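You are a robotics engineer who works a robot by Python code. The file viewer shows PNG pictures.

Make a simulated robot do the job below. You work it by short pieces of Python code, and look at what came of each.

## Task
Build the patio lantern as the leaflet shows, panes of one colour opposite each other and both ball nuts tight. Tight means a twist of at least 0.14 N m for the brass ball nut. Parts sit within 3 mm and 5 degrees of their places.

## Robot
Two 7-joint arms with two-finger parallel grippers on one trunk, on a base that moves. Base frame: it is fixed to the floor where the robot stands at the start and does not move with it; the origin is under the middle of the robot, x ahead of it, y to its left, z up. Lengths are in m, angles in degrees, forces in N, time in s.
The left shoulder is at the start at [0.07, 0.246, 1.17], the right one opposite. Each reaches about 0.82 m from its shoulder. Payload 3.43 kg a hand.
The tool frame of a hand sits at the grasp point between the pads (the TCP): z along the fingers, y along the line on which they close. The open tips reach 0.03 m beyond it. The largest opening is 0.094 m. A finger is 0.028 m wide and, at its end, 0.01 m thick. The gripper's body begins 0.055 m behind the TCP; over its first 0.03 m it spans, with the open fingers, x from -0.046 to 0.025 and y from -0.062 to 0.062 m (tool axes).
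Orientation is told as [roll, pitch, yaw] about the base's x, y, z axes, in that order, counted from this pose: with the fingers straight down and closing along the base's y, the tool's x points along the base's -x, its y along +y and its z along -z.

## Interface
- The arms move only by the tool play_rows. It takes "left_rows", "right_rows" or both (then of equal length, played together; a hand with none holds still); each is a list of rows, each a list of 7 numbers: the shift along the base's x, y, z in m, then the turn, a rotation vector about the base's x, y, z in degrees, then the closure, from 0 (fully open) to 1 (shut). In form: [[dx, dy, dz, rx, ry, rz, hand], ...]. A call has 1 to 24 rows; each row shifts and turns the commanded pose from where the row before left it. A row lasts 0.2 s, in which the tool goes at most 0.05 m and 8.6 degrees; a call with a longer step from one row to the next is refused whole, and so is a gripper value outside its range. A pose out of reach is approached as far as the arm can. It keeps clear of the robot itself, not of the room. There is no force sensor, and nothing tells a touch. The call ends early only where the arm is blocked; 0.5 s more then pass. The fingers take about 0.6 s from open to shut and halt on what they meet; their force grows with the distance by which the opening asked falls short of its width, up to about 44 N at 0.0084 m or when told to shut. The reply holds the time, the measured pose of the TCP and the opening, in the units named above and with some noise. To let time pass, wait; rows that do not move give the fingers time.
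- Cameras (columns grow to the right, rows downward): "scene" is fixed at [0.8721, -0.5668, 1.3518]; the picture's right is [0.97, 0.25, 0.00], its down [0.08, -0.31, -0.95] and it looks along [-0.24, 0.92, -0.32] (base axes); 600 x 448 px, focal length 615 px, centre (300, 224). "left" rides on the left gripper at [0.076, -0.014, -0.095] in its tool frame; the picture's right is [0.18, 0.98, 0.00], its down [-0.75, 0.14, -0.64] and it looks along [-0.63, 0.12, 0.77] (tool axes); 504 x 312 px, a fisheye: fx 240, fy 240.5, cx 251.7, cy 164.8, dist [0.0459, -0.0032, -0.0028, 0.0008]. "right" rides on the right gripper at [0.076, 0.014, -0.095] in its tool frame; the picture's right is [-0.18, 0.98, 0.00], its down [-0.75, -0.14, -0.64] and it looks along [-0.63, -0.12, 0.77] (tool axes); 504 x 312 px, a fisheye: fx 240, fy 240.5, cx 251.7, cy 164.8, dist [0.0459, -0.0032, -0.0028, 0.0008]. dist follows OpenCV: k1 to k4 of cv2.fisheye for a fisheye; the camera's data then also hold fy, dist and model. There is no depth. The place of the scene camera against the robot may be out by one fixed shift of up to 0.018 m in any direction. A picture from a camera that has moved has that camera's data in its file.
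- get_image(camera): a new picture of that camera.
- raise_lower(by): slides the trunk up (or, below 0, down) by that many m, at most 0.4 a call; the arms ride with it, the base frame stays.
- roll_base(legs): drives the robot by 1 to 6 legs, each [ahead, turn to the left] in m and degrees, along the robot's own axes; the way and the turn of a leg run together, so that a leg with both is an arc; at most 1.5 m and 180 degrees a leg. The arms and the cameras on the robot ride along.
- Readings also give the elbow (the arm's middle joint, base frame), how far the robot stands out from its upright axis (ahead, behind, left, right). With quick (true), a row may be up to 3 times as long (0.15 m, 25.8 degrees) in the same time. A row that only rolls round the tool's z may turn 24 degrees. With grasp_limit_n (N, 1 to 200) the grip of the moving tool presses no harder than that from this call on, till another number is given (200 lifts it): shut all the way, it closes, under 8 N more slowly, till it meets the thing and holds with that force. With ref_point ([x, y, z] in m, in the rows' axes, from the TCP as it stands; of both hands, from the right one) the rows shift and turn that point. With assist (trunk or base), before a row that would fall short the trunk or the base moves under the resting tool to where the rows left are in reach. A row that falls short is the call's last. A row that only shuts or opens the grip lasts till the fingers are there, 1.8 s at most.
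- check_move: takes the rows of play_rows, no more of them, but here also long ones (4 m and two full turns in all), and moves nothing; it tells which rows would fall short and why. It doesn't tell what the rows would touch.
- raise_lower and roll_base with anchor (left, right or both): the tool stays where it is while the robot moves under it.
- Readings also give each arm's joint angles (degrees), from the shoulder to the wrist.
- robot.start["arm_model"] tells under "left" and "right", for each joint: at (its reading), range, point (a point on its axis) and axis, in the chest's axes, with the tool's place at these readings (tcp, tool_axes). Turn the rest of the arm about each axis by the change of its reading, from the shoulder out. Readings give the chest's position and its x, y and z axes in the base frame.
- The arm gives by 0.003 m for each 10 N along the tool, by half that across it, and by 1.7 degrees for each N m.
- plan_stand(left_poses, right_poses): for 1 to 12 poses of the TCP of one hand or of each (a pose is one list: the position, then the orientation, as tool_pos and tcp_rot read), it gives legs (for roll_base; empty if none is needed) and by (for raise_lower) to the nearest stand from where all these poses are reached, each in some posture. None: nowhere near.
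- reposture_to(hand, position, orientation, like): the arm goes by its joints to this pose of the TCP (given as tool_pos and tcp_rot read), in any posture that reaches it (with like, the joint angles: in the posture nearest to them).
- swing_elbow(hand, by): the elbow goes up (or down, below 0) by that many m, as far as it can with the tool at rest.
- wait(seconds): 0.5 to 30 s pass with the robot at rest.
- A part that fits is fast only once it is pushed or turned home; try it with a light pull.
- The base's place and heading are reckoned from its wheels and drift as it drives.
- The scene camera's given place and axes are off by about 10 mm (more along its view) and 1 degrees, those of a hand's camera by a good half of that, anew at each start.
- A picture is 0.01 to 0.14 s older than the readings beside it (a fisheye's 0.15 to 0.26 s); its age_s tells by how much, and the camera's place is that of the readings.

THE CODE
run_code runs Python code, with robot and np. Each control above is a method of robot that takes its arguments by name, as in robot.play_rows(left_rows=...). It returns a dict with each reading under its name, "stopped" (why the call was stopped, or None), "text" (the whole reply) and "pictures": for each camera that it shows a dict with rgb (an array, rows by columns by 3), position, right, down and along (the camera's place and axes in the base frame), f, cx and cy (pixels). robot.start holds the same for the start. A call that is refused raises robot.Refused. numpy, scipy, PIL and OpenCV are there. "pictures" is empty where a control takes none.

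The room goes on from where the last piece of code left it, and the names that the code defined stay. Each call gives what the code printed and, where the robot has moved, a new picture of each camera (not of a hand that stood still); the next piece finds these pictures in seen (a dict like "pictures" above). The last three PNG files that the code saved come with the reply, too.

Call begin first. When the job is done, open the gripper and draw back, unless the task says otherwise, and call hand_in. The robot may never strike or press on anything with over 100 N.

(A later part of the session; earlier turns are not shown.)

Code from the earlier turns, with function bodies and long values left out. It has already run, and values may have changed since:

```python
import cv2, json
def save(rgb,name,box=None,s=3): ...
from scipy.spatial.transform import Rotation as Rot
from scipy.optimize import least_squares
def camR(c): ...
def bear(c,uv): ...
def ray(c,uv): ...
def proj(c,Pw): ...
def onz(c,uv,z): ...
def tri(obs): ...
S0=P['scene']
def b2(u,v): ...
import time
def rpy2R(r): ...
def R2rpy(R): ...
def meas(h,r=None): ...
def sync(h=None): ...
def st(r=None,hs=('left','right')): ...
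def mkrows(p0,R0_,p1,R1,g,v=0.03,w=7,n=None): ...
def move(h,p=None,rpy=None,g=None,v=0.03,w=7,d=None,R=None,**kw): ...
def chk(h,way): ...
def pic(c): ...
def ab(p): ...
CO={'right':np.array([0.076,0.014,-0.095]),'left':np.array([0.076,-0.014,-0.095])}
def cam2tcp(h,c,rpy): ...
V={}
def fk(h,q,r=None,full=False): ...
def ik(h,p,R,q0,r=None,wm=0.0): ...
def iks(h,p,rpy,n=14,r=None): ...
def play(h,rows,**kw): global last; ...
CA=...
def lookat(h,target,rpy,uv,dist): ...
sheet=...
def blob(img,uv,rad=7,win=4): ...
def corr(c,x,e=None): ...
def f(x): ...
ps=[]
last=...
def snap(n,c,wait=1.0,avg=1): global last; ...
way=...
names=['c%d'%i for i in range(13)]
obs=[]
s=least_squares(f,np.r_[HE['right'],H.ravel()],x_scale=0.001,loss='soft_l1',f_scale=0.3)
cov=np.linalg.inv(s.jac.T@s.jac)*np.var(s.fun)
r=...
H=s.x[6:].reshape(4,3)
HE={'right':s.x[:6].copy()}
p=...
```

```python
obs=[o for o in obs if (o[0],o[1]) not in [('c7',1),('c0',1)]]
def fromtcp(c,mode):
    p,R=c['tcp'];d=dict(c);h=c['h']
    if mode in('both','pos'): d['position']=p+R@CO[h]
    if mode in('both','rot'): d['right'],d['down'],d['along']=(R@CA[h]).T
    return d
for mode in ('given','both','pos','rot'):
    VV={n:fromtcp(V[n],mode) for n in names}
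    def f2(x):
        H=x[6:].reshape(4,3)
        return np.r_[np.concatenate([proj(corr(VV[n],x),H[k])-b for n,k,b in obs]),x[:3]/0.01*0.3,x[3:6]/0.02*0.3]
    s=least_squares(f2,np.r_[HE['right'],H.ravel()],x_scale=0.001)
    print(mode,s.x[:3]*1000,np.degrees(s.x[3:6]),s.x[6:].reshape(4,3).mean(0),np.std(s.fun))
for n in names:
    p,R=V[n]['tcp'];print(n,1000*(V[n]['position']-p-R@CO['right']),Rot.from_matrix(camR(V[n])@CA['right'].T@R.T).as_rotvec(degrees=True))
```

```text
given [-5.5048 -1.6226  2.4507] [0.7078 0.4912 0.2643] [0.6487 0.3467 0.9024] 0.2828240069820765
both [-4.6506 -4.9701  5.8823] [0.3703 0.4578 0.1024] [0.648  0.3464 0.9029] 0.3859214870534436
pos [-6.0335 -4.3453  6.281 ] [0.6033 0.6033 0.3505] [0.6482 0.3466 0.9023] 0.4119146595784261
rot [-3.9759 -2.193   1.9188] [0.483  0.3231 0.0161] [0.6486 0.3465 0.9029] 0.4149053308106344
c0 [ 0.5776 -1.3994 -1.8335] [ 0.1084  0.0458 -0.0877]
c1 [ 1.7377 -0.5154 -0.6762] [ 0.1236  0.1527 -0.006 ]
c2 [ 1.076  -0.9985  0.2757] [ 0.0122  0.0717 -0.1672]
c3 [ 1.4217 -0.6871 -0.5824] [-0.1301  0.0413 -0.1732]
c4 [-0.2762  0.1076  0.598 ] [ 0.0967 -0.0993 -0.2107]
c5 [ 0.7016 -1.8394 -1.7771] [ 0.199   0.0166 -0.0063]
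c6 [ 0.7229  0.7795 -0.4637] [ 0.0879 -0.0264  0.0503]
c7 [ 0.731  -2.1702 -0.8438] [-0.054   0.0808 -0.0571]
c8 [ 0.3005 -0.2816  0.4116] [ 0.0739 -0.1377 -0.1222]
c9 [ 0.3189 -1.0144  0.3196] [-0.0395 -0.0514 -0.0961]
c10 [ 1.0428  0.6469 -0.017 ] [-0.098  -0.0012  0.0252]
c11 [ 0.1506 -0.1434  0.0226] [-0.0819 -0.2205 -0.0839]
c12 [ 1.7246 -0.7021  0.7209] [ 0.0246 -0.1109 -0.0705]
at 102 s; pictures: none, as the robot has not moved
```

```python
def camtcp(c):
    h=c['h'];R=camR(c)@CA[h].T;U,_,Vt=np.linalg.svd(R);R=U@Vt
    return c['position']-R@CO[h],R
A=[];B=[]
for n,(p,rpy) in zip(names,way):
    pc,Rc=camtcp(V[n]);pm,Rm=V[n]['tcp'];R=rpy2R(rpy)
    a=np.r_[1000*(pc-p),Rot.from_matrix(Rc@R.T).as_rotvec(degrees=True)];b=np.r_[1000*(pm-p),Rot.from_matrix(Rm@R.T).as_rotvec(degrees=True)]
    print(n,np.round(a,2),np.round(b,2));A.append(a);B.append(b)
print(np.std(A,0),np.std(B,0))
VV={}
for n,(p,rpy) in zip(names,way):
    d=dict(V[n]);d['tcp']=(np.array(p),rpy2R(rpy));VV[n]=fromtcp(d,'both')
s=least_squares(f2,np.r_[HE['right'],H.ravel()],x_scale=0.001)
print('cmd',s.x[:3]*1000,np.degrees(s.x[3:6]),s.x[6:].reshape(4,3).mean(0),np.std(s.fun))
```

```text
c0 [ 0.8  -1.02  0.09  0.43 -0.23  0.14] [ 0.2   0.2   1.8   0.33 -0.27  0.23]
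c1 [ 0.69 -1.31 -0.02  0.41  0.29 -0.11] [-0.8  -1.    0.4   0.28  0.14 -0.1 ]
c2 [ 0.5  -1.36  1.17 -0.09  0.07 -0.07] [-0.5 -0.6  0.8 -0.1 -0.   0.1]
c3 [ 0.29 -1.24  0.38 -0.41 -0.01 -0.17] [-0.9  -0.5   0.8  -0.28 -0.05  0.  ]
c4 [-0.93 -0.98  1.57  0.16  0.21 -0.28] [-1.   -1.5   1.    0.07  0.31 -0.07]
c5 [-0.42 -1.39 -0.62  0.26 -0.26  0.21] [-1.1   0.1   1.    0.06 -0.27  0.22]
c6 [ 0.58 -0.67  1.59  0.15 -0.5  -0.2 ] [-0.1  -1.6   1.9   0.06 -0.47 -0.25]
c7 [-0.1  -1.81  1.09  0.42 -0.09  0.14] [-0.7   0.5   2.    0.47 -0.17  0.2 ]
c8 [ 1.59 -2.46  1.21  0.16 -0.18  0.18] [ 0.9  -2.3   0.7   0.09 -0.05  0.3 ]
c9 [ 1.47 -3.    1.76  0.57 -0.4   0.2 ] [ 1.   -1.8   1.4   0.61 -0.35  0.3 ]
c10 [ 1.54 -1.5   1.38  0.01 -0.39  0.23] [ 0.5  -2.    1.4   0.1  -0.39  0.2 ]
c11 [ 1.61 -1.58  1.48 -0.35 -0.46 -0.06] [ 1.1  -1.2   1.2  -0.27 -0.24  0.03]
c12 [ 1.88 -2.2   1.81  0.38 -0.48 -0.14] [-0.1  -1.5   1.    0.35 -0.37 -0.07]
[0.8357 0.6205 0.7459 0.2903 0.2549 0.175 ] [0.7624 0.8565 0.4721 0.2556 0.2182 0.1674]
cmd [-3.0638 -4.9323  1.9638] [0.031  0.0368 0.4466] [0.6475 0.3489 0.8989] 0.38775449713941584
at 102 s; pictures: none, as the robot has not moved
```

```python
def blend(c,w=0.5):
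    pc,Rc=camtcp(c);pm,Rm=c['tcp'];h=c['h']
    R=Rot.from_rotvec(w*Rot.from_matrix(Rm@Rc.T).as_rotvec()).as_matrix()@Rc
    pos=(1-w)*c['position']+w*(pm+Rm@CO[h])
    d=dict(c);d['position']=pos;d['right'],d['down'],d['along']=(R@CA[h]).T;d['tcpb']=(pos-R@CO[h],R)
    return d
for w in (0,0.25,0.4,0.5,0.7):
    VV={n:blend(V[n],w) for n in names}
    s=least_squares(f2,np.r_[HE['right'],H.ravel()],x_scale=0.001)
    print(w,s.x[:3]*1000,np.degrees(s.x[3:6]),s.x[6:].reshape(4,3).mean(0),np.std(s.fun))
# lantern views
way2=[([0.765,0.20,1.135],[0,18,48]),([0.765,0.20,1.135],[0,18,-32]),([0.765,0.20,1.135],[0,18,93]),([0.765,0.20,1.135],[0,18,138]),([0.765,0.20,1.135],[0,18,228])]
r=chk('right',way2)
if 'every row' in r['text']:
    for i,(p,rpy) in enumerate(way2):
        move('right',p,rpy);c=snap('d%d'%i,'right',avg=3)
    sheet(['d%d'%i for i in range(len(way2))],'a.png',2,1.5)
```

```text
0 [-5.5048 -1.6226  2.4507] [0.7078 0.4912 0.2643] [0.6487 0.3467 0.9024] 0.28282400699419463
0.25 [-5.315  -2.4905  3.3365] [0.6203 0.487  0.225 ] [0.6486 0.3466 0.9025] 0.2537952496216442
0.4 [-5.1937 -3.0012  3.8593] [0.5688 0.4831 0.201 ] [0.6485 0.3465 0.9026] 0.2557363547947957
0.5 [-5.1097 -3.3376  4.2041] [0.5349 0.48   0.1849] [0.6484 0.3465 0.9027] 0.26537605779601064
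0.7 [-4.9339 -4.0004  4.8846] [0.4681 0.4725 0.1522] [0.6482 0.3464 0.9028] 0.3017752610211378
every row is in reach
at 120 s; pictures: scene, right, a.png
```

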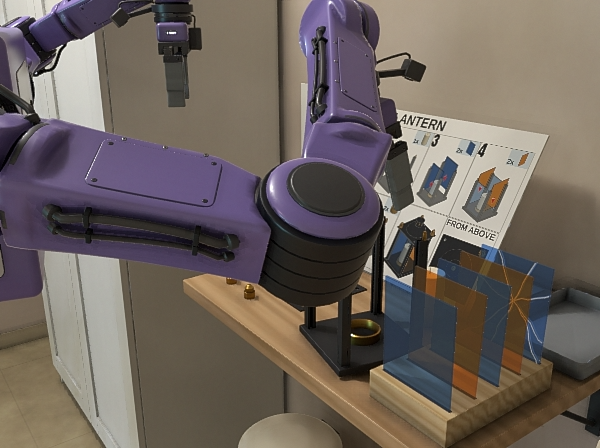

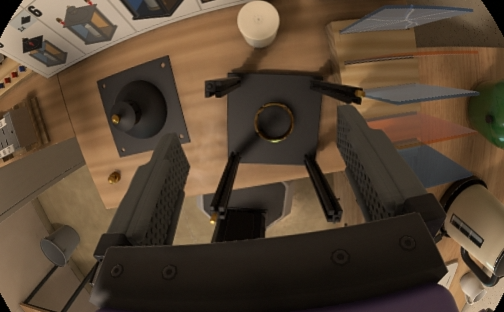

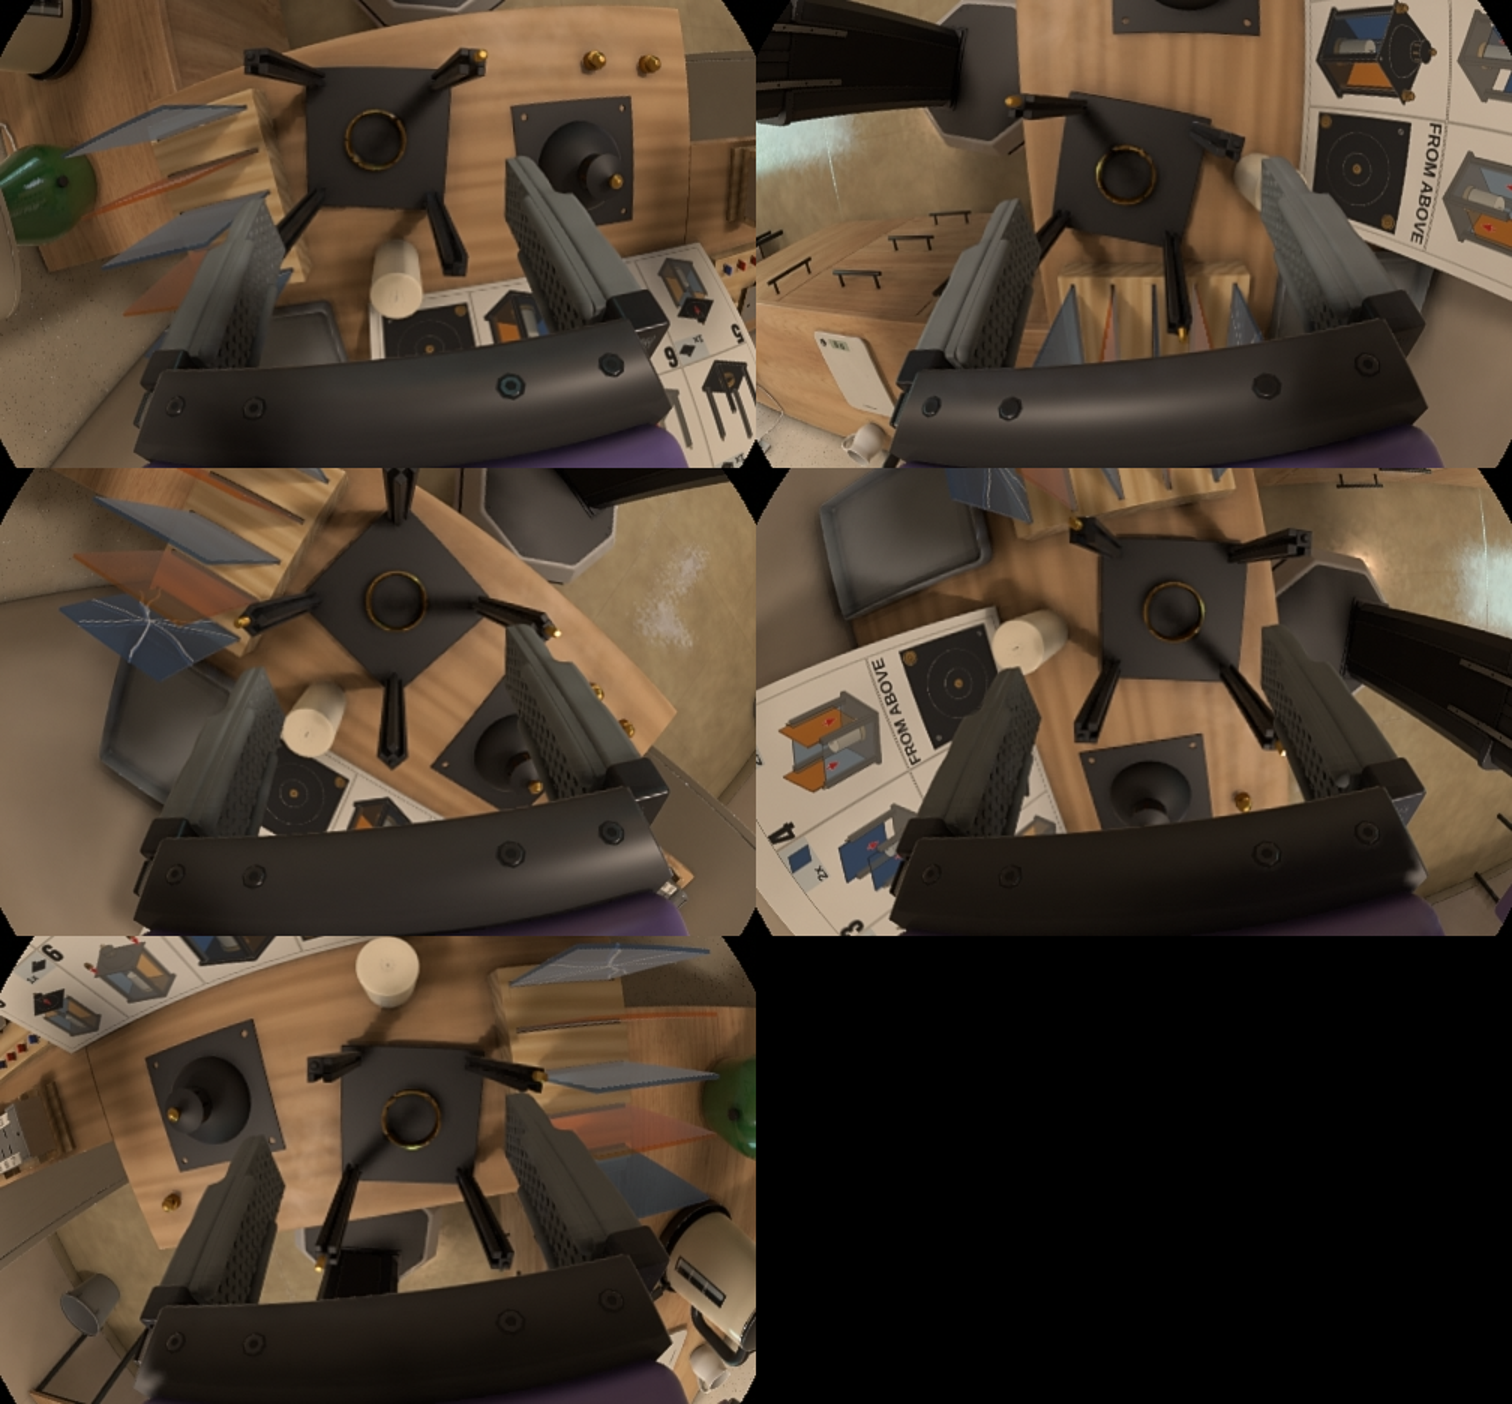

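```python
st(hs=['right'])
move('right',[0.72,0.2,1.19],[0,5,100]);move('right',[0.70,0.17,1.2],[0,0,50]);st(hs=['right'])
WB=0.35
def cam(n):
    c=V[n] if isinstance(n,str) else n
    return corr(blend(c,WB),HE[c['h']])
VV={n:blend(V[n],WB) for n in names}
s=least_squares(f2,np.r_[HE['right'],H.ravel()],x_scale=0.001);HE['right']=s.x[:6].copy();H=s.x[6:].reshape(4,3)
# leaflet points
a1=tri([(cam('c1'),(619-504,46)),(cam('c12'),(266,1459-1248)),(cam('c0'),(128,139))]);print(a1)
a2=tri([(cam('c0'),(16,270)),(cam('c0'),(16,270)),(S0,(548,135))]);print(a2)
a3=tri([(cam('c2'),(1100-1008,73)),(cam('c6'),(255,801-624)),(cam('c5'),(1298-1008,534-312))]);print(a3)
save(np.hstack([V['c5']['rgb'],V['c6']['rgb']]),'a.png',None,2)
save(np.hstack([V['c1']['rgb'],V['c4']['rgb']]),'b.png',None,2)
```

```text
right [0.765, 0.1991, 1.1358] [0.3, 17.7, -132.0] open 0.0938 J [73.0, 24.9, 120.9, 99.9, -69.2, -131.8, -82.2] elb [0.7671, -0.1463, 1.1799]
t 119.6 stopped None base [0.2952, -0.0549, 34.9] chest [0.2938, -0.0562, 1.246]
right [0.7005, 0.1679, 1.2005] [0.1, -0.3, 50.0] open 0.0938 J [124.5, 24.9, 74.3, 95.6, -25.9, -105.6, 83.9] elb [0.7365, -0.1664, 1.3884]
t 126.1 stopped None base [0.2952, -0.0549, 34.9] chest [0.2937, -0.0565, 1.2419]
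(array([0.8688, 0.3244, 0.9881]), [array([-1.3,  0.1]), array([ 0.4, -2.1]), array([-0.8,  1.1])])
(array([0.999 , 0.3882, 1.1726]), [array([-2. ,  3.7]), array([-2. ,  3.7]), array([-2.1,  7.6])])
(array([0.7691, 0.4591, 1.016 ]), [array([-2.6,  2.3]), array([-0.8, -0.4]), array([-1. , -1.3])])
at 126 s; pictures: scene, right
```

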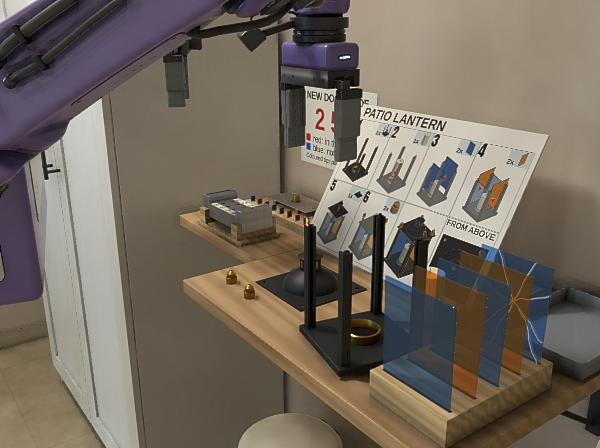

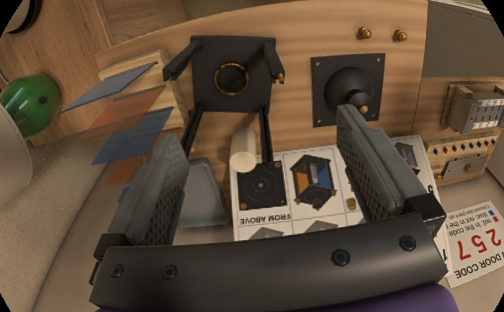

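```python
def gmask(h):
    m=np.full((312,504),255,np.uint8)
    if h=='right':
        poly=[(80,312),(85,240),(100,222),(135,155),(160,125),(184,125),(196,165),(186,236),(300,228),(360,214),(330,150),(330,98),(362,98),(392,125),(420,188),(450,195),(458,275),(465,312)]
    else:
        poly=[(40,312),(42,235),(60,175),(115,112),(148,88),(174,88),(174,150),(152,204),(322,224),(308,150),(324,117),(346,117),(375,155),(400,218),(422,225),(432,312)]
    cv2.fillPoly(m,[np.array(poly)],0)
    yy,xx=np.mgrid[:312,:504];m[np.hypot(xx-251.7,yy-164.8)>258]=0
    m[:2]=0;m[:,:2]=0;m[:,-2:]=0
    return m
GM={h:gmask(h) for h in('left','right')}
def rect(c,O,ex,ey,res,W,Hh,img=None,interp=cv2.INTER_CUBIC):
    yy,xx=np.mgrid[:Hh,:W]
    Pw=O+(xx[...,None]*ex+yy[...,None]*ey)*res
    uv=proj(c,Pw).astype(np.float32)
    return cv2.remap(c['rgb'] if img is None else img,uv[...,0],uv[...,1],interp)
def leafframe(x):
    az,tilt,d=x
    ex=np.array([np.sin(az),-np.cos(az),0]);up=np.array([np.cos(az)*np.sin(tilt),np.sin(az)*np.sin(tilt),np.cos(tilt)]);nn=np.cross(ex,up)
    return np.array([0.8688,0.3244,0.9881])+nn*d-ex*0.34+up*0.235,ex,-up
def gray(a): return cv2.cvtColor(a,cv2.COLOR_RGB2GRAY).astype(np.float32)
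def hp(g,s=6): 
    g=np.log(g+15);return g-cv2.GaussianBlur(g,(0,0),s)
use=['c0','c1','c2','c4','c5','c6','c9','c10']
def cost(x,sg):
    O,ex,ey=leafframe(x);ims=[];ms=[]
    for n in use:
        c=cam(n);ims.append(cv2.GaussianBlur(hp(gray(rect(c,O,ex,ey,0.002,190,160))),(0,0),sg));ms.append(rect(c,O,ex,ey,0.002,190,160,GM['right'],cv2.INTER_NEAREST)>0)
    ims=np.array(ims);ms=np.array(ms);mu=(ims*ms).sum(0)/np.maximum(ms.sum(0),1)
    return (((ims-mu)**2)*ms).sum()/((ims**2)*ms).sum()
from scipy.optimize import minimize
x=np.array([np.radians(50),np.radians(35),0])
for sg in (2,0.7):
    x=minimize(cost,x,args=(sg,),method='Nelder-Mead',options=dict(initial_simplex=x+np.vstack([np.zeros(3),np.diag([.04,.04,.004])]),maxfev=70)).x
print(np.degrees(x[:2]),x[2]);LF=leafframe(x)
ims=[rect(cam(n),*LF,0.001,400,330) for n in use+['c12']]
save(np.vstack([np.hstack(ims[i:i+3]) for i in (0,3,6)]),'a.png',None,1.2)
```

```text
[49.075  30.1689] -0.026327896347663228
at 126 s; pictures: a.png
```

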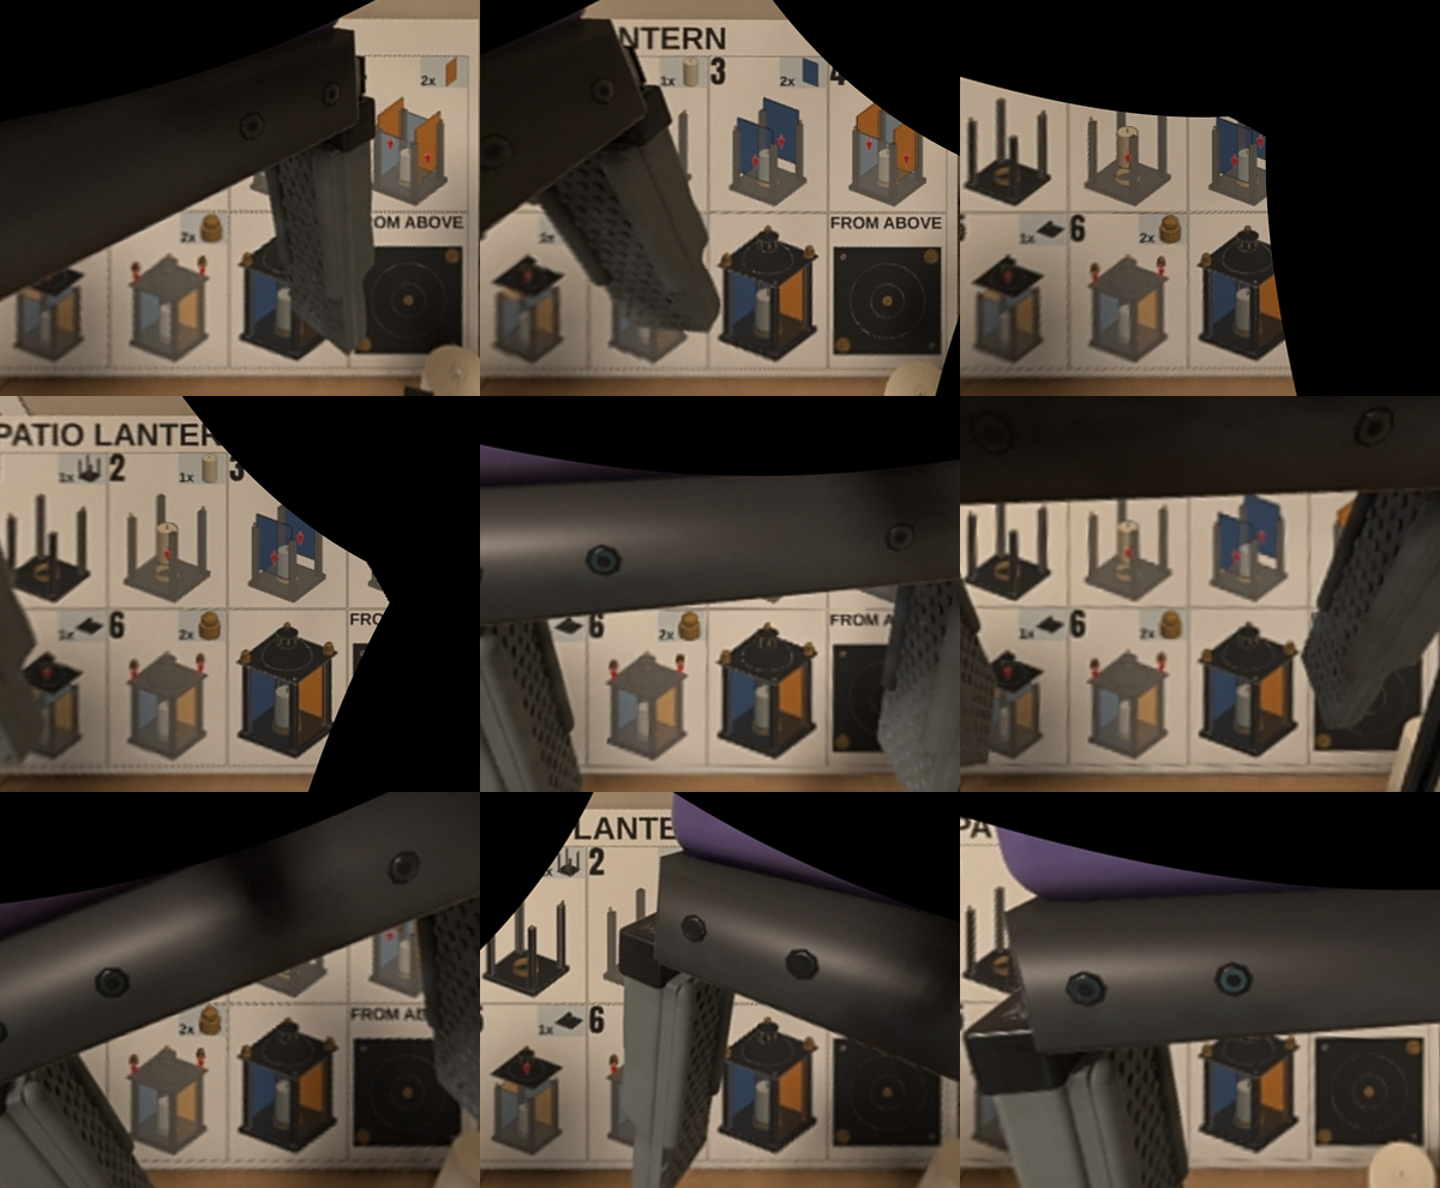

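```python
move('right',[0.76,-0.06,1.24],[0,0,30]);st(hs=['right'])
wayL=[([0.60,0.36,1.15],[0,0,35]),([0.56,0.33,1.13],[0,-22,35]),([0.62,0.36,1.13],[0,22,35]),([0.65,0.33,1.14],[20,8,35]),([0.58,0.39,1.13],[-20,8,35]),
      ([0.62,0.38,1.12],[0,5,-10]),([0.66,0.33,1.13],[0,5,80]),([0.69,0.33,1.14],[0,0,125]),([0.70,0.35,1.14],[0,0,170]),([0.68,0.37,1.14],[0,0,215]),([0.66,0.37,1.14],[0,0,255])]
r=chk('left',wayL)
```

```text
right [0.7597, -0.0638, 1.2429] [-0.3, -0.5, 30.4] open 0.0938 J [148.3, 67.8, 60.7, 120.6, -14.8, -127.4, 100.3] elb [0.7094, -0.3827, 1.3478]
t 129.1 stopped None base [0.2952, -0.0549, 34.9] chest [0.2942, -0.0562, 1.2433]
left hand would fall short: row 10, 11 (row 10: the arm would meet the robot's body; short by 0.025 m and 39.0 degrees; another posture of the arm reaches the last pose; with assist the robot looks for a place from which the rows are in reach)
at 129 s; pictures: scene, right
```

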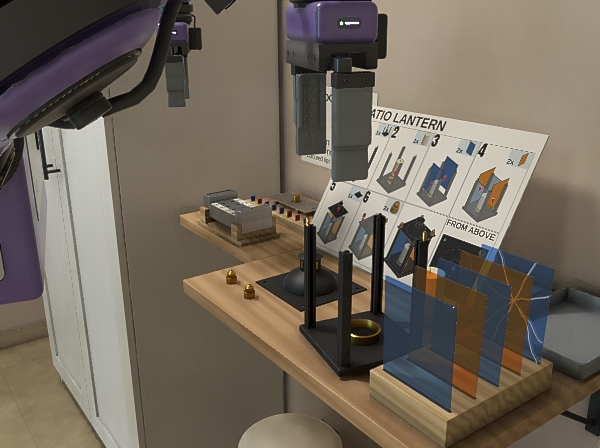

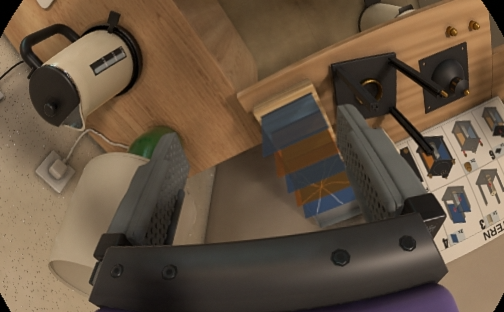

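```python
wayL=wayL[:9]
for i,(p,rpy) in enumerate(wayL):
    move('left',p,rpy);c=snap('e%d'%i,'left');print(i,last['left_joint angles'],last['left_elbow'])
move('left',[0.62,0.36,1.18],[0,0,90]);move('left',[0.48,0.42,1.2],[0,0,20]);st()
sheet(['e%d'%i for i in range(len(wayL))],'a.png')
```

```text
0 [125.1, 41.8, 63.7, 102.7, -34.6, -100.5, 85.0] [0.274, 0.4402, 1.3669]
1 [130.2, 53.9, 61.8, 131.1, -65.4, -87.1, 100.7] [0.2126, 0.453, 1.3564]
2 [118.3, 27.9, 59.1, 79.8, -8.5, -117.3, 81.7] [0.3458, 0.4161, 1.356]
3 [123.0, 14.3, 57.2, 80.9, -19.8, -118.1, 91.4] [0.3894, 0.366, 1.3841]
4 [116.7, 54.6, 67.3, 99.4, -26.2, -96.0, 70.0] [0.2279, 0.4647, 1.3179]
5 [112.7, 38.7, 71.7, 94.1, -37.2, -109.4, 42.4] [0.3094, 0.4457, 1.33]
6 [126.2, 25.4, 54.6, 89.0, -24.8, -89.9, 119.4] [0.3394, 0.3982, 1.3887]
7 [132.4, 13.2, 44.0, 82.1, -17.1, -84.6, 157.5] [0.3692, 0.3528, 1.4212]
8 [142.4, -10.0, 12.8, 77.1, 21.6, -76.2, 173.0] [0.4045, 0.2546, 1.4531]
left [0.479, 0.4188, 1.2009] [0.0, -0.1, 20.3] open 0.0941 J [161.8, 55.6, 32.8, 115.1, -24.2, -102.8, 56.4] elb [0.143, 0.4222, 1.3993]
right [0.7611, -0.0622, 1.2417] [-0.2, -0.4, 29.8] open 0.0938 J [148.4, 67.8, 60.6, 120.5, -14.7, -127.4, 100.6] elb [0.7033, -0.3839, 1.3481]
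t 161.1 stopped None base [0.2952, -0.0549, 34.9] chest [0.2923, -0.0549, 1.2417]
at 161 s; pictures: scene, left, a.png
```

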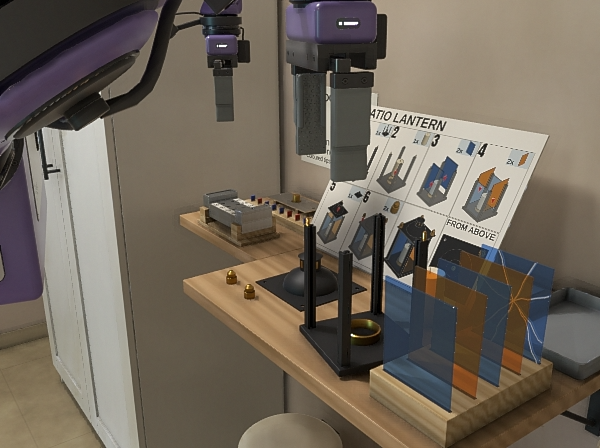

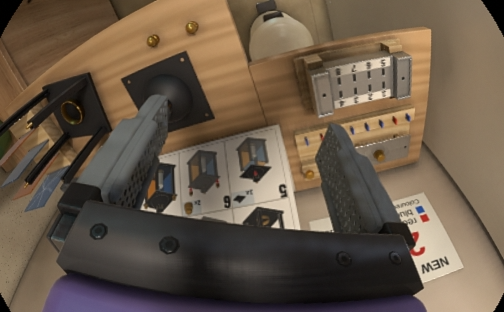

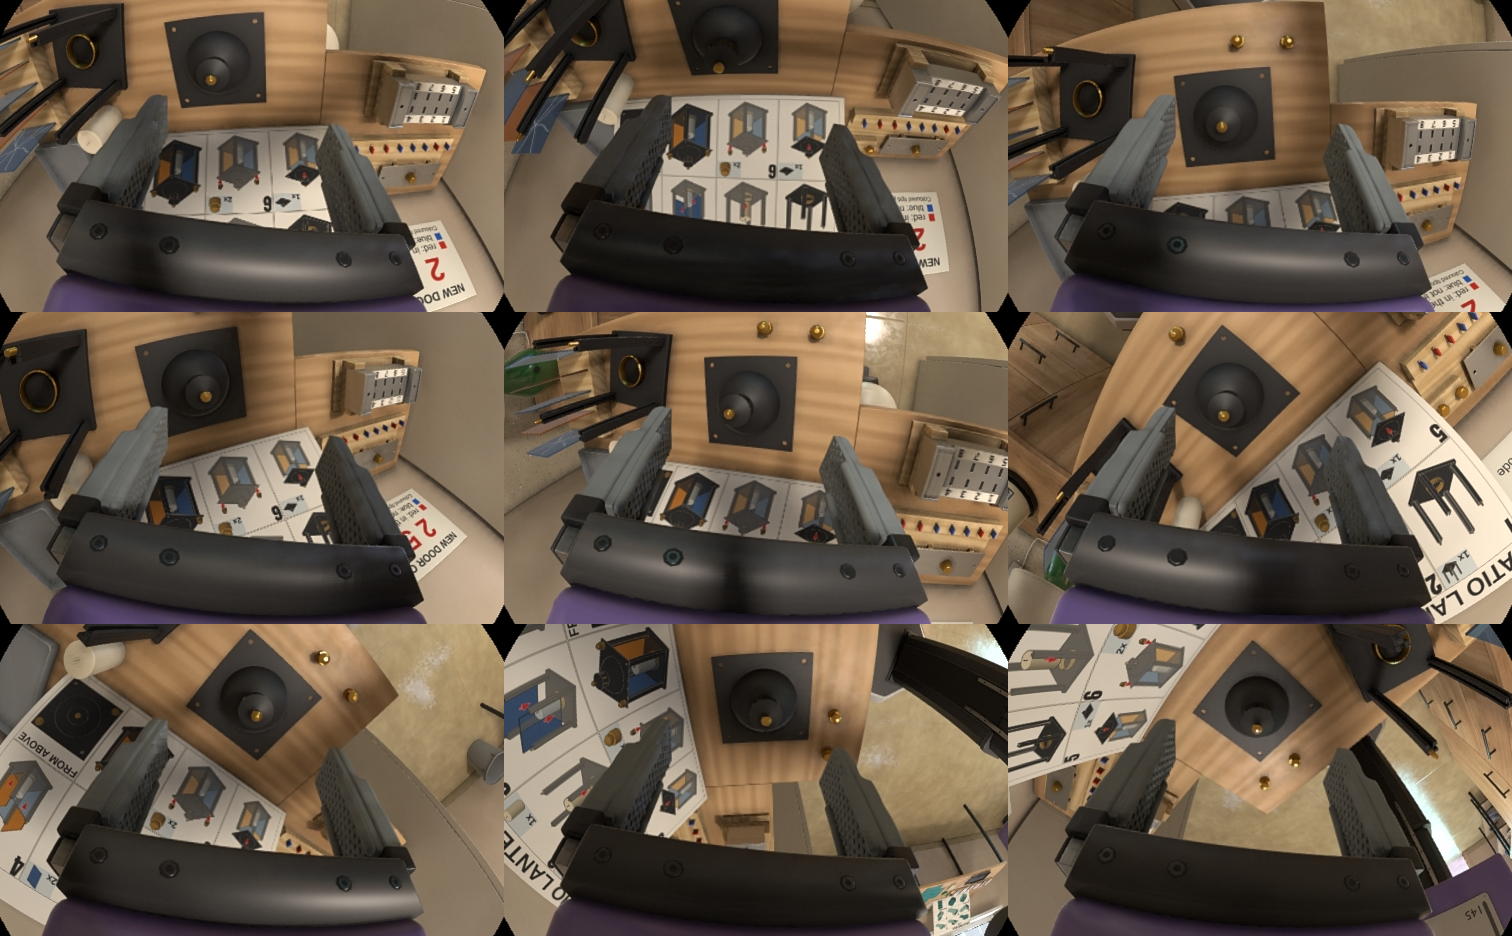

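```python
HE['left']=np.zeros(6)
en=['e%d'%i for i in range(9)]
def holeobs(ns,rad,tol):
    o=[]
    for n in ns:
        for k in range(4):
            uv=proj(cam(n),H[k])
            if not(0<uv[0]<503 and 0<uv[1]<311) or GM[V[n]['h']][int(uv[1]),int(uv[0])]==0: continue
            b=blob(V[n]['rgb'],uv,rad=rad)
            if b is not None and np.linalg.norm(b-uv)<tol: o.append((n,k,b))
    return o
ol=holeobs(en,7,9)
s=least_squares(lambda x:np.concatenate([proj(corr(blend(V[n],WB),x),H[k])-b for n,k,b in ol]),np.zeros(6),x_scale=0.001,loss='soft_l1',f_scale=0.4)
HE['left']=s.x.copy();print(s.x[:3]*1000,np.degrees(s.x[3:]),np.std(s.fun),len(ol))
alln=names+['d%d'%i for i in range(5)]+en
oh=holeobs(alln,3,1.6);print(len(oh))
# leaflet features
RS={n:hp(gray(rect(cam(n),*LF,0.001,410,320)),8) for n in alln}
MS={n:cv2.erode(rect(cam(n),*LF,0.001,410,320,GM[V[n]['h']],cv2.INTER_NEAREST),np.ones((31,31)))>0 for n in alln}
refn=['c1','c4','c2','c6','c0']
fe=[]
for n in refn:
    m=MS[n].astype(np.uint8);m[:16]=0;m[296:]=0;m[:,:16]=0;m[:,388:]=0
    for _,p in fe: cv2.circle(m,tuple(map(int,p)),22,0,-1)
    q=cv2.goodFeaturesToTrack(cv2.GaussianBlur(RS[n],(0,0),1),40,0.12,22,mask=m,blockSize=13)
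    if q is not None: fe+=[(n,np.round(p).astype(int)) for p in q[:,0]]
def match(A,pa,B,pb,hw=11,sr=4):
    T=A[pa[1]-hw:pa[1]+hw+1,pa[0]-hw:pa[0]+hw+1];I=B[pb[1]-hw-sr:pb[1]+hw+sr+1,pb[0]-hw-sr:pb[0]+hw+sr+1]
    r=cv2.matchTemplate(I,T,cv2.TM_CCOEFF_NORMED);j,i=np.unravel_index(r.argmax(),r.shape)
    if not(0<i<2*sr and 0<j<2*sr): return None,0
    z=r[j-1:j+2,i-1:i+2];g=np.array([z[1,2]-z[1,0],z[2,1]-z[0,1]])/2
    xy=(z[2,2]+z[0,0]-z[0,2]-z[2,0])/4;Hs=np.array([[z[1,2]+z[1,0]-2*z[1,1],xy],[xy,z[2,1]+z[0,1]-2*z[1,1]]])
    d=-np.linalg.solve(Hs,g)
    if np.abs(d).max()>1: return None,0
    return np.array([i-sr,j-sr])+d,r.max()
RB_={n:cv2.GaussianBlur(RS[n],(0,0),1.0) for n in alln}
of=[];F0=[]
for n0,p in fe:
    o=[]
    for n in alln:
        if not MS[n][p[1],p[0]]: continue
        d,sc=match(RB_[n0],p,RB_[n],p)
        if d is not None and sc>0.93:
            o.append((n,len(F0),proj(cam(n),LF[0]+((p[0]+d[0])*LF[1]+(p[1]+d[1])*LF[2])*0.001)))
    if len(o)>=4: of+=o;F0.append(LF[0]+(p[0]*LF[1]+p[1]*LF[2])*0.001)
print(len(F0),len(of))
X0=np.vstack([H,F0]);allo=oh+[(n,k+4,b) for n,k,b in of]
BV={n:blend(V[n],WB) for n in alln}
byv={n:(np.array([k for m,k,b in allo if m==n]),np.array([b for m,k,b in allo if m==n])) for n in alln if any(m==n for m,k,b in allo)}
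vn=list(byv)
def fba(x):
    he={'right':x[:6],'left':x[6:12]};E=x[12:12+6*len(vn)].reshape(-1,6);X=x[12+6*len(vn):].reshape(-1,3)
    r=[((proj(corr(BV[n],he[V[n]['h']],E[i]),X[byv[n][0]])-byv[n][1])/0.2).ravel() for i,n in enumerate(vn)]
    return np.concatenate(r+[(E/np.array([4e-4]*3+[1e-3]*3)).ravel(),x[:12]/np.array(([0.006]*3+[0.012]*3)*2)])
t0=time.time()
s=least_squares(fba,np.r_[HE['right'],HE['left'],np.zeros(6*len(vn)),X0.ravel()],x_scale=0.001,loss='soft_l1',f_scale=1.5,max_nfev=12)
print(time.time()-t0,np.std(s.fun[:2*len(allo)])*0.2)
sd=np.sqrt(np.diag(np.linalg.inv(s.jac.T@s.jac)))
for h,i in(('right',0),('left',6)):
    print(h,HE[h][:3]*1000,np.degrees(HE[h][3:]),'->',s.x[i:i+3]*1000,np.degrees(s.x[i+3:i+6]),'sd',sd[i:i+3]*1000,np.degrees(sd[i+3:i+6]))
E=s.x[12:12+6*len(vn)].reshape(-1,6);X=s.x[12+6*len(vn):].reshape(-1,3)
print(np.std(E[:,:3],0)*1000,np.degrees(np.std(E[:,3:],0)),X[:4])
sba=s
```

```text
[-2.7733 -0.5908  4.6967] [-0.4138  1.0807  0.3476] 0.4116851503907754 26
83
39 336
24.90691113471985 0.06717043636333207
right [-5.2348 -2.8318  3.6857] [0.5859 0.4845 0.209 ] -> [-3.5499 -2.7515  3.4144] [0.6485 0.2426 0.0951] sd [0.2588 0.3507 0.5036] [0.0346 0.0499 0.0586]
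left [-2.7733 -0.5908  4.6967] [-0.4138  1.0807  0.3476] -> [1.5286 0.014  4.5232] [-0.2942  0.5205 -0.0129] sd [0.4096 0.4381 0.5122] [0.0528 0.0738 0.0618]
[0.2805 0.2076 0.3726] [0.0247 0.0315 0.0392] [[0.654  0.2682 0.9011]
 [0.5698 0.341  0.9012]
 [0.6426 0.4253 0.9011]
 [0.7268 0.3524 0.9012]]
at 161 s; pictures: none, as the robot has not moved
```

```python
HE={'right':sba.x[:6].copy(),'left':sba.x[6:12].copy()};H=X[:4].copy();XF=X.copy()
EV={n:E[i].copy() for i,n in enumerate(vn)}
def cam(n):
    c=V[n] if isinstance(n,str) else n
    return corr(blend(c,WB),HE[c['h']],EV.get(n) if isinstance(n,str) else None)
def gam(a,g=0.6,k=1.0): return (255*np.clip(k*np.asarray(a)/255.,0,1)**g).astype(np.uint8)
def sv(u,v,i): return ((u-756*(i%2))/1.5,(v-468*(i//2))/1.5)
s1=tri([(cam('d0'),sv(482,56,0)),(cam('d1'),sv(1012,102,1)),(cam('d2'),sv(556,633,2)),(cam('d4'),sv(319,1268,4))]);print(s1)
s2=tri([(cam('d1'),sv(1182,334,1)),(cam('d2'),sv(243,623,2)),(cam('d3'),sv(1076,522,3)),(cam('d4'),sv(541,1078,4))]);print(s2)
print(np.linalg.norm(s1[0]-s2[0])/2**.5,(s1[0]+s2[0])/2,np.degrees(np.arctan2(*(s2[0]-s1[0])[[1,0]]))+45)
save(np.vstack([gam(V['d0']['rgb'][:200,140:350]),gam(V['d4']['rgb'][50:250,180:390])]),'a.png',None,4)
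save(np.vstack([gam(V['d3']['rgb'][20:220,180:390]),gam(V['d1']['rgb'][40:240,150:360])]),'b.png',None,4)
```

```text
(array([0.684 , 0.1854, 1.0788]), [array([-0.3, -0.3]), array([-1.9, -0. ]), array([-1.4,  0.7]), array([-0.6, -0.5])])
(array([0.8378, 0.1623, 1.0721]), [array([-0.7,  0.8]), array([-1.2, -1.1]), array([-0.4,  0.7]), array([-2. , -0.5])])
0.11008008923787085 [0.7609 0.1739 1.0755] 36.466838181657046
at 161 s; pictures: a.png, b.png
```

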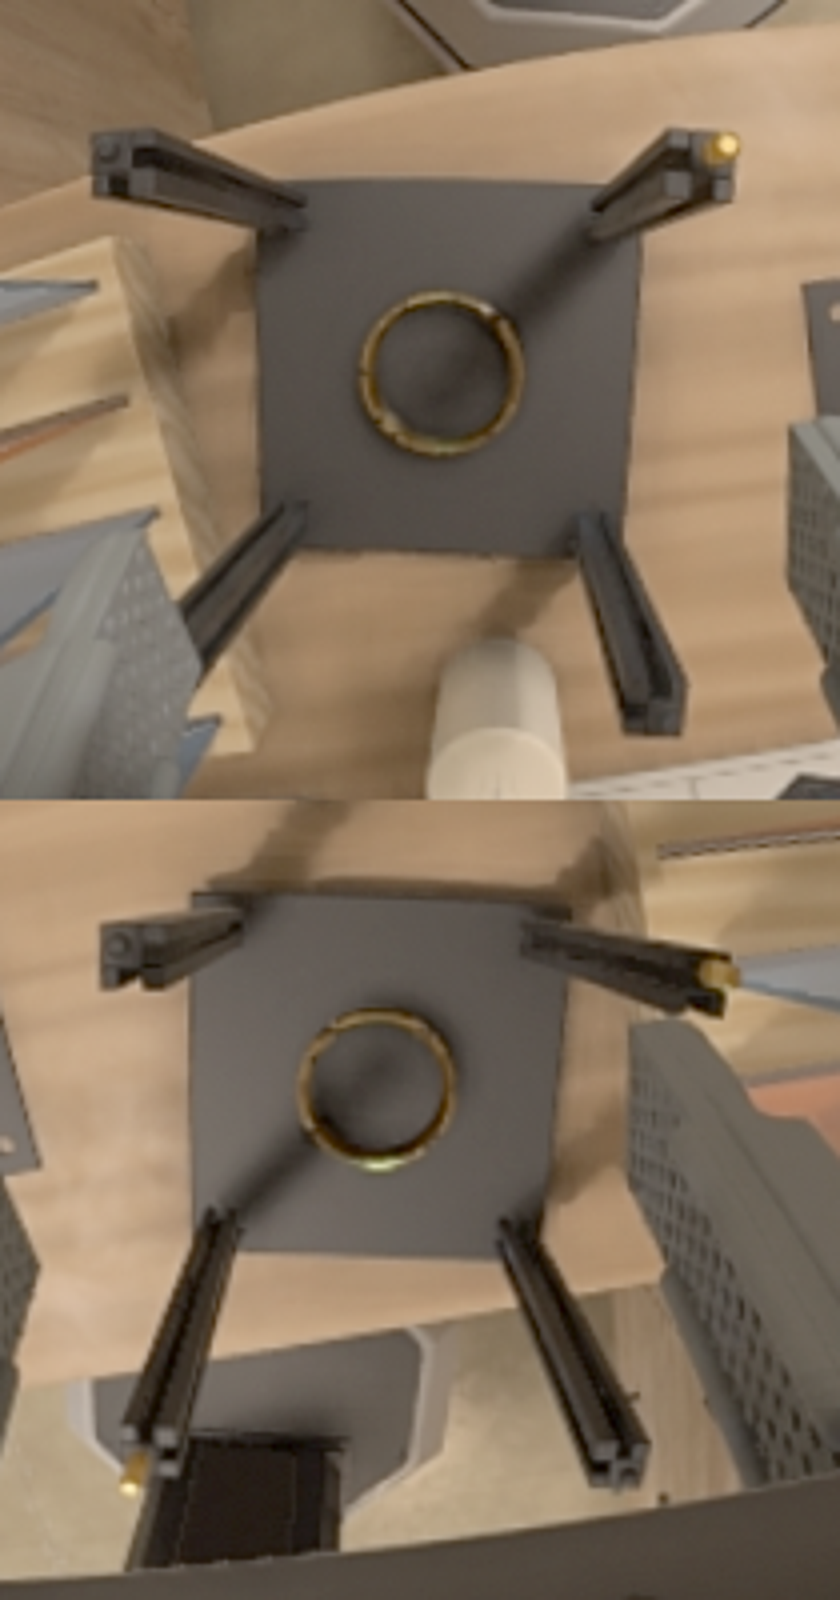

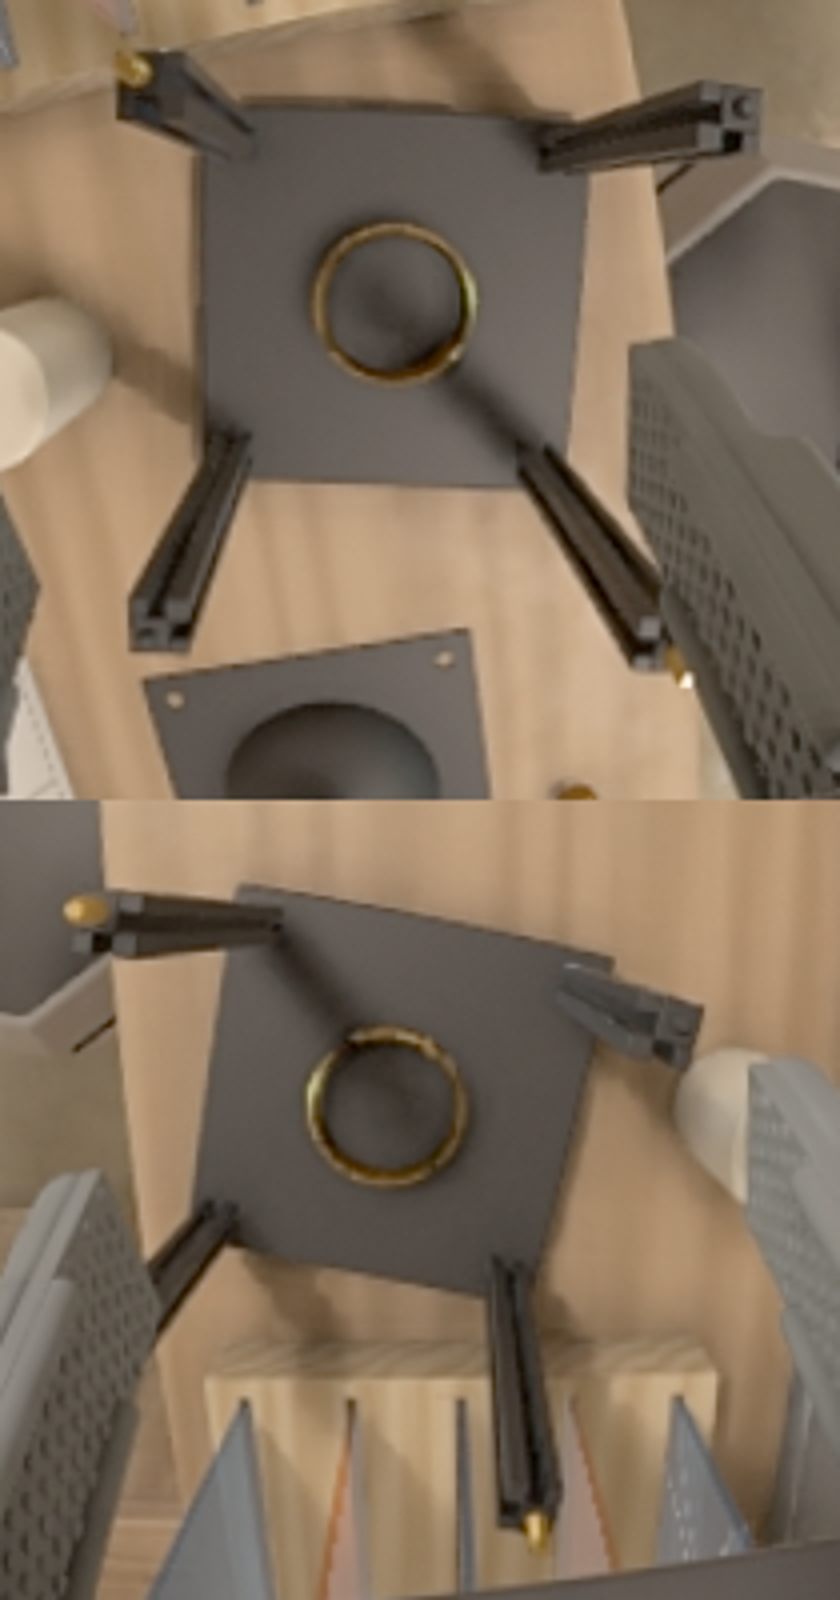

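```python
LC=np.array([0.7609,0.1739]);LT=np.radians(36.5)
def Lp(u,v,z,C=None,T=None):
    C=LC if C is None else C;T=LT if T is None else T
    return np.array([C[0]+u*np.cos(T)-v*np.sin(T),C[1]+u*np.sin(T)+v*np.cos(T),z])
def Lax(): return np.array([np.cos(LT),np.sin(LT),0]),np.array([-np.sin(LT),np.cos(LT),0])
def postview(n,su,sv_,z,half=0.016,res=0.000125):
    eu,ev=Lax();N=int(2*half/res)
    O=Lp(su*0.053,sv_*0.053,z)-eu*su*half-ev*sv_*half
    return rect(cam(n),O,eu*su,ev*sv_,res,N,N)
dn=['d%d'%i for i in range(5)]
def grid(im,step=40):
    im=im.copy()
    for k in range(8,im.shape[0],step):
        im[k,::4]=(0,255,0);im[::4,k]=(0,255,0)
    return im
z=1.063
save(np.vstack([np.hstack([grid(gam(postview(n,su,sv_,z),0.7,2.0)) for n in dn]) for su,sv_ in[(-1,1),(-1,-1),(1,-1),(1,1)]]),'a.png',None,1.15)
```

```text
at 161 s; pictures: a.png
```

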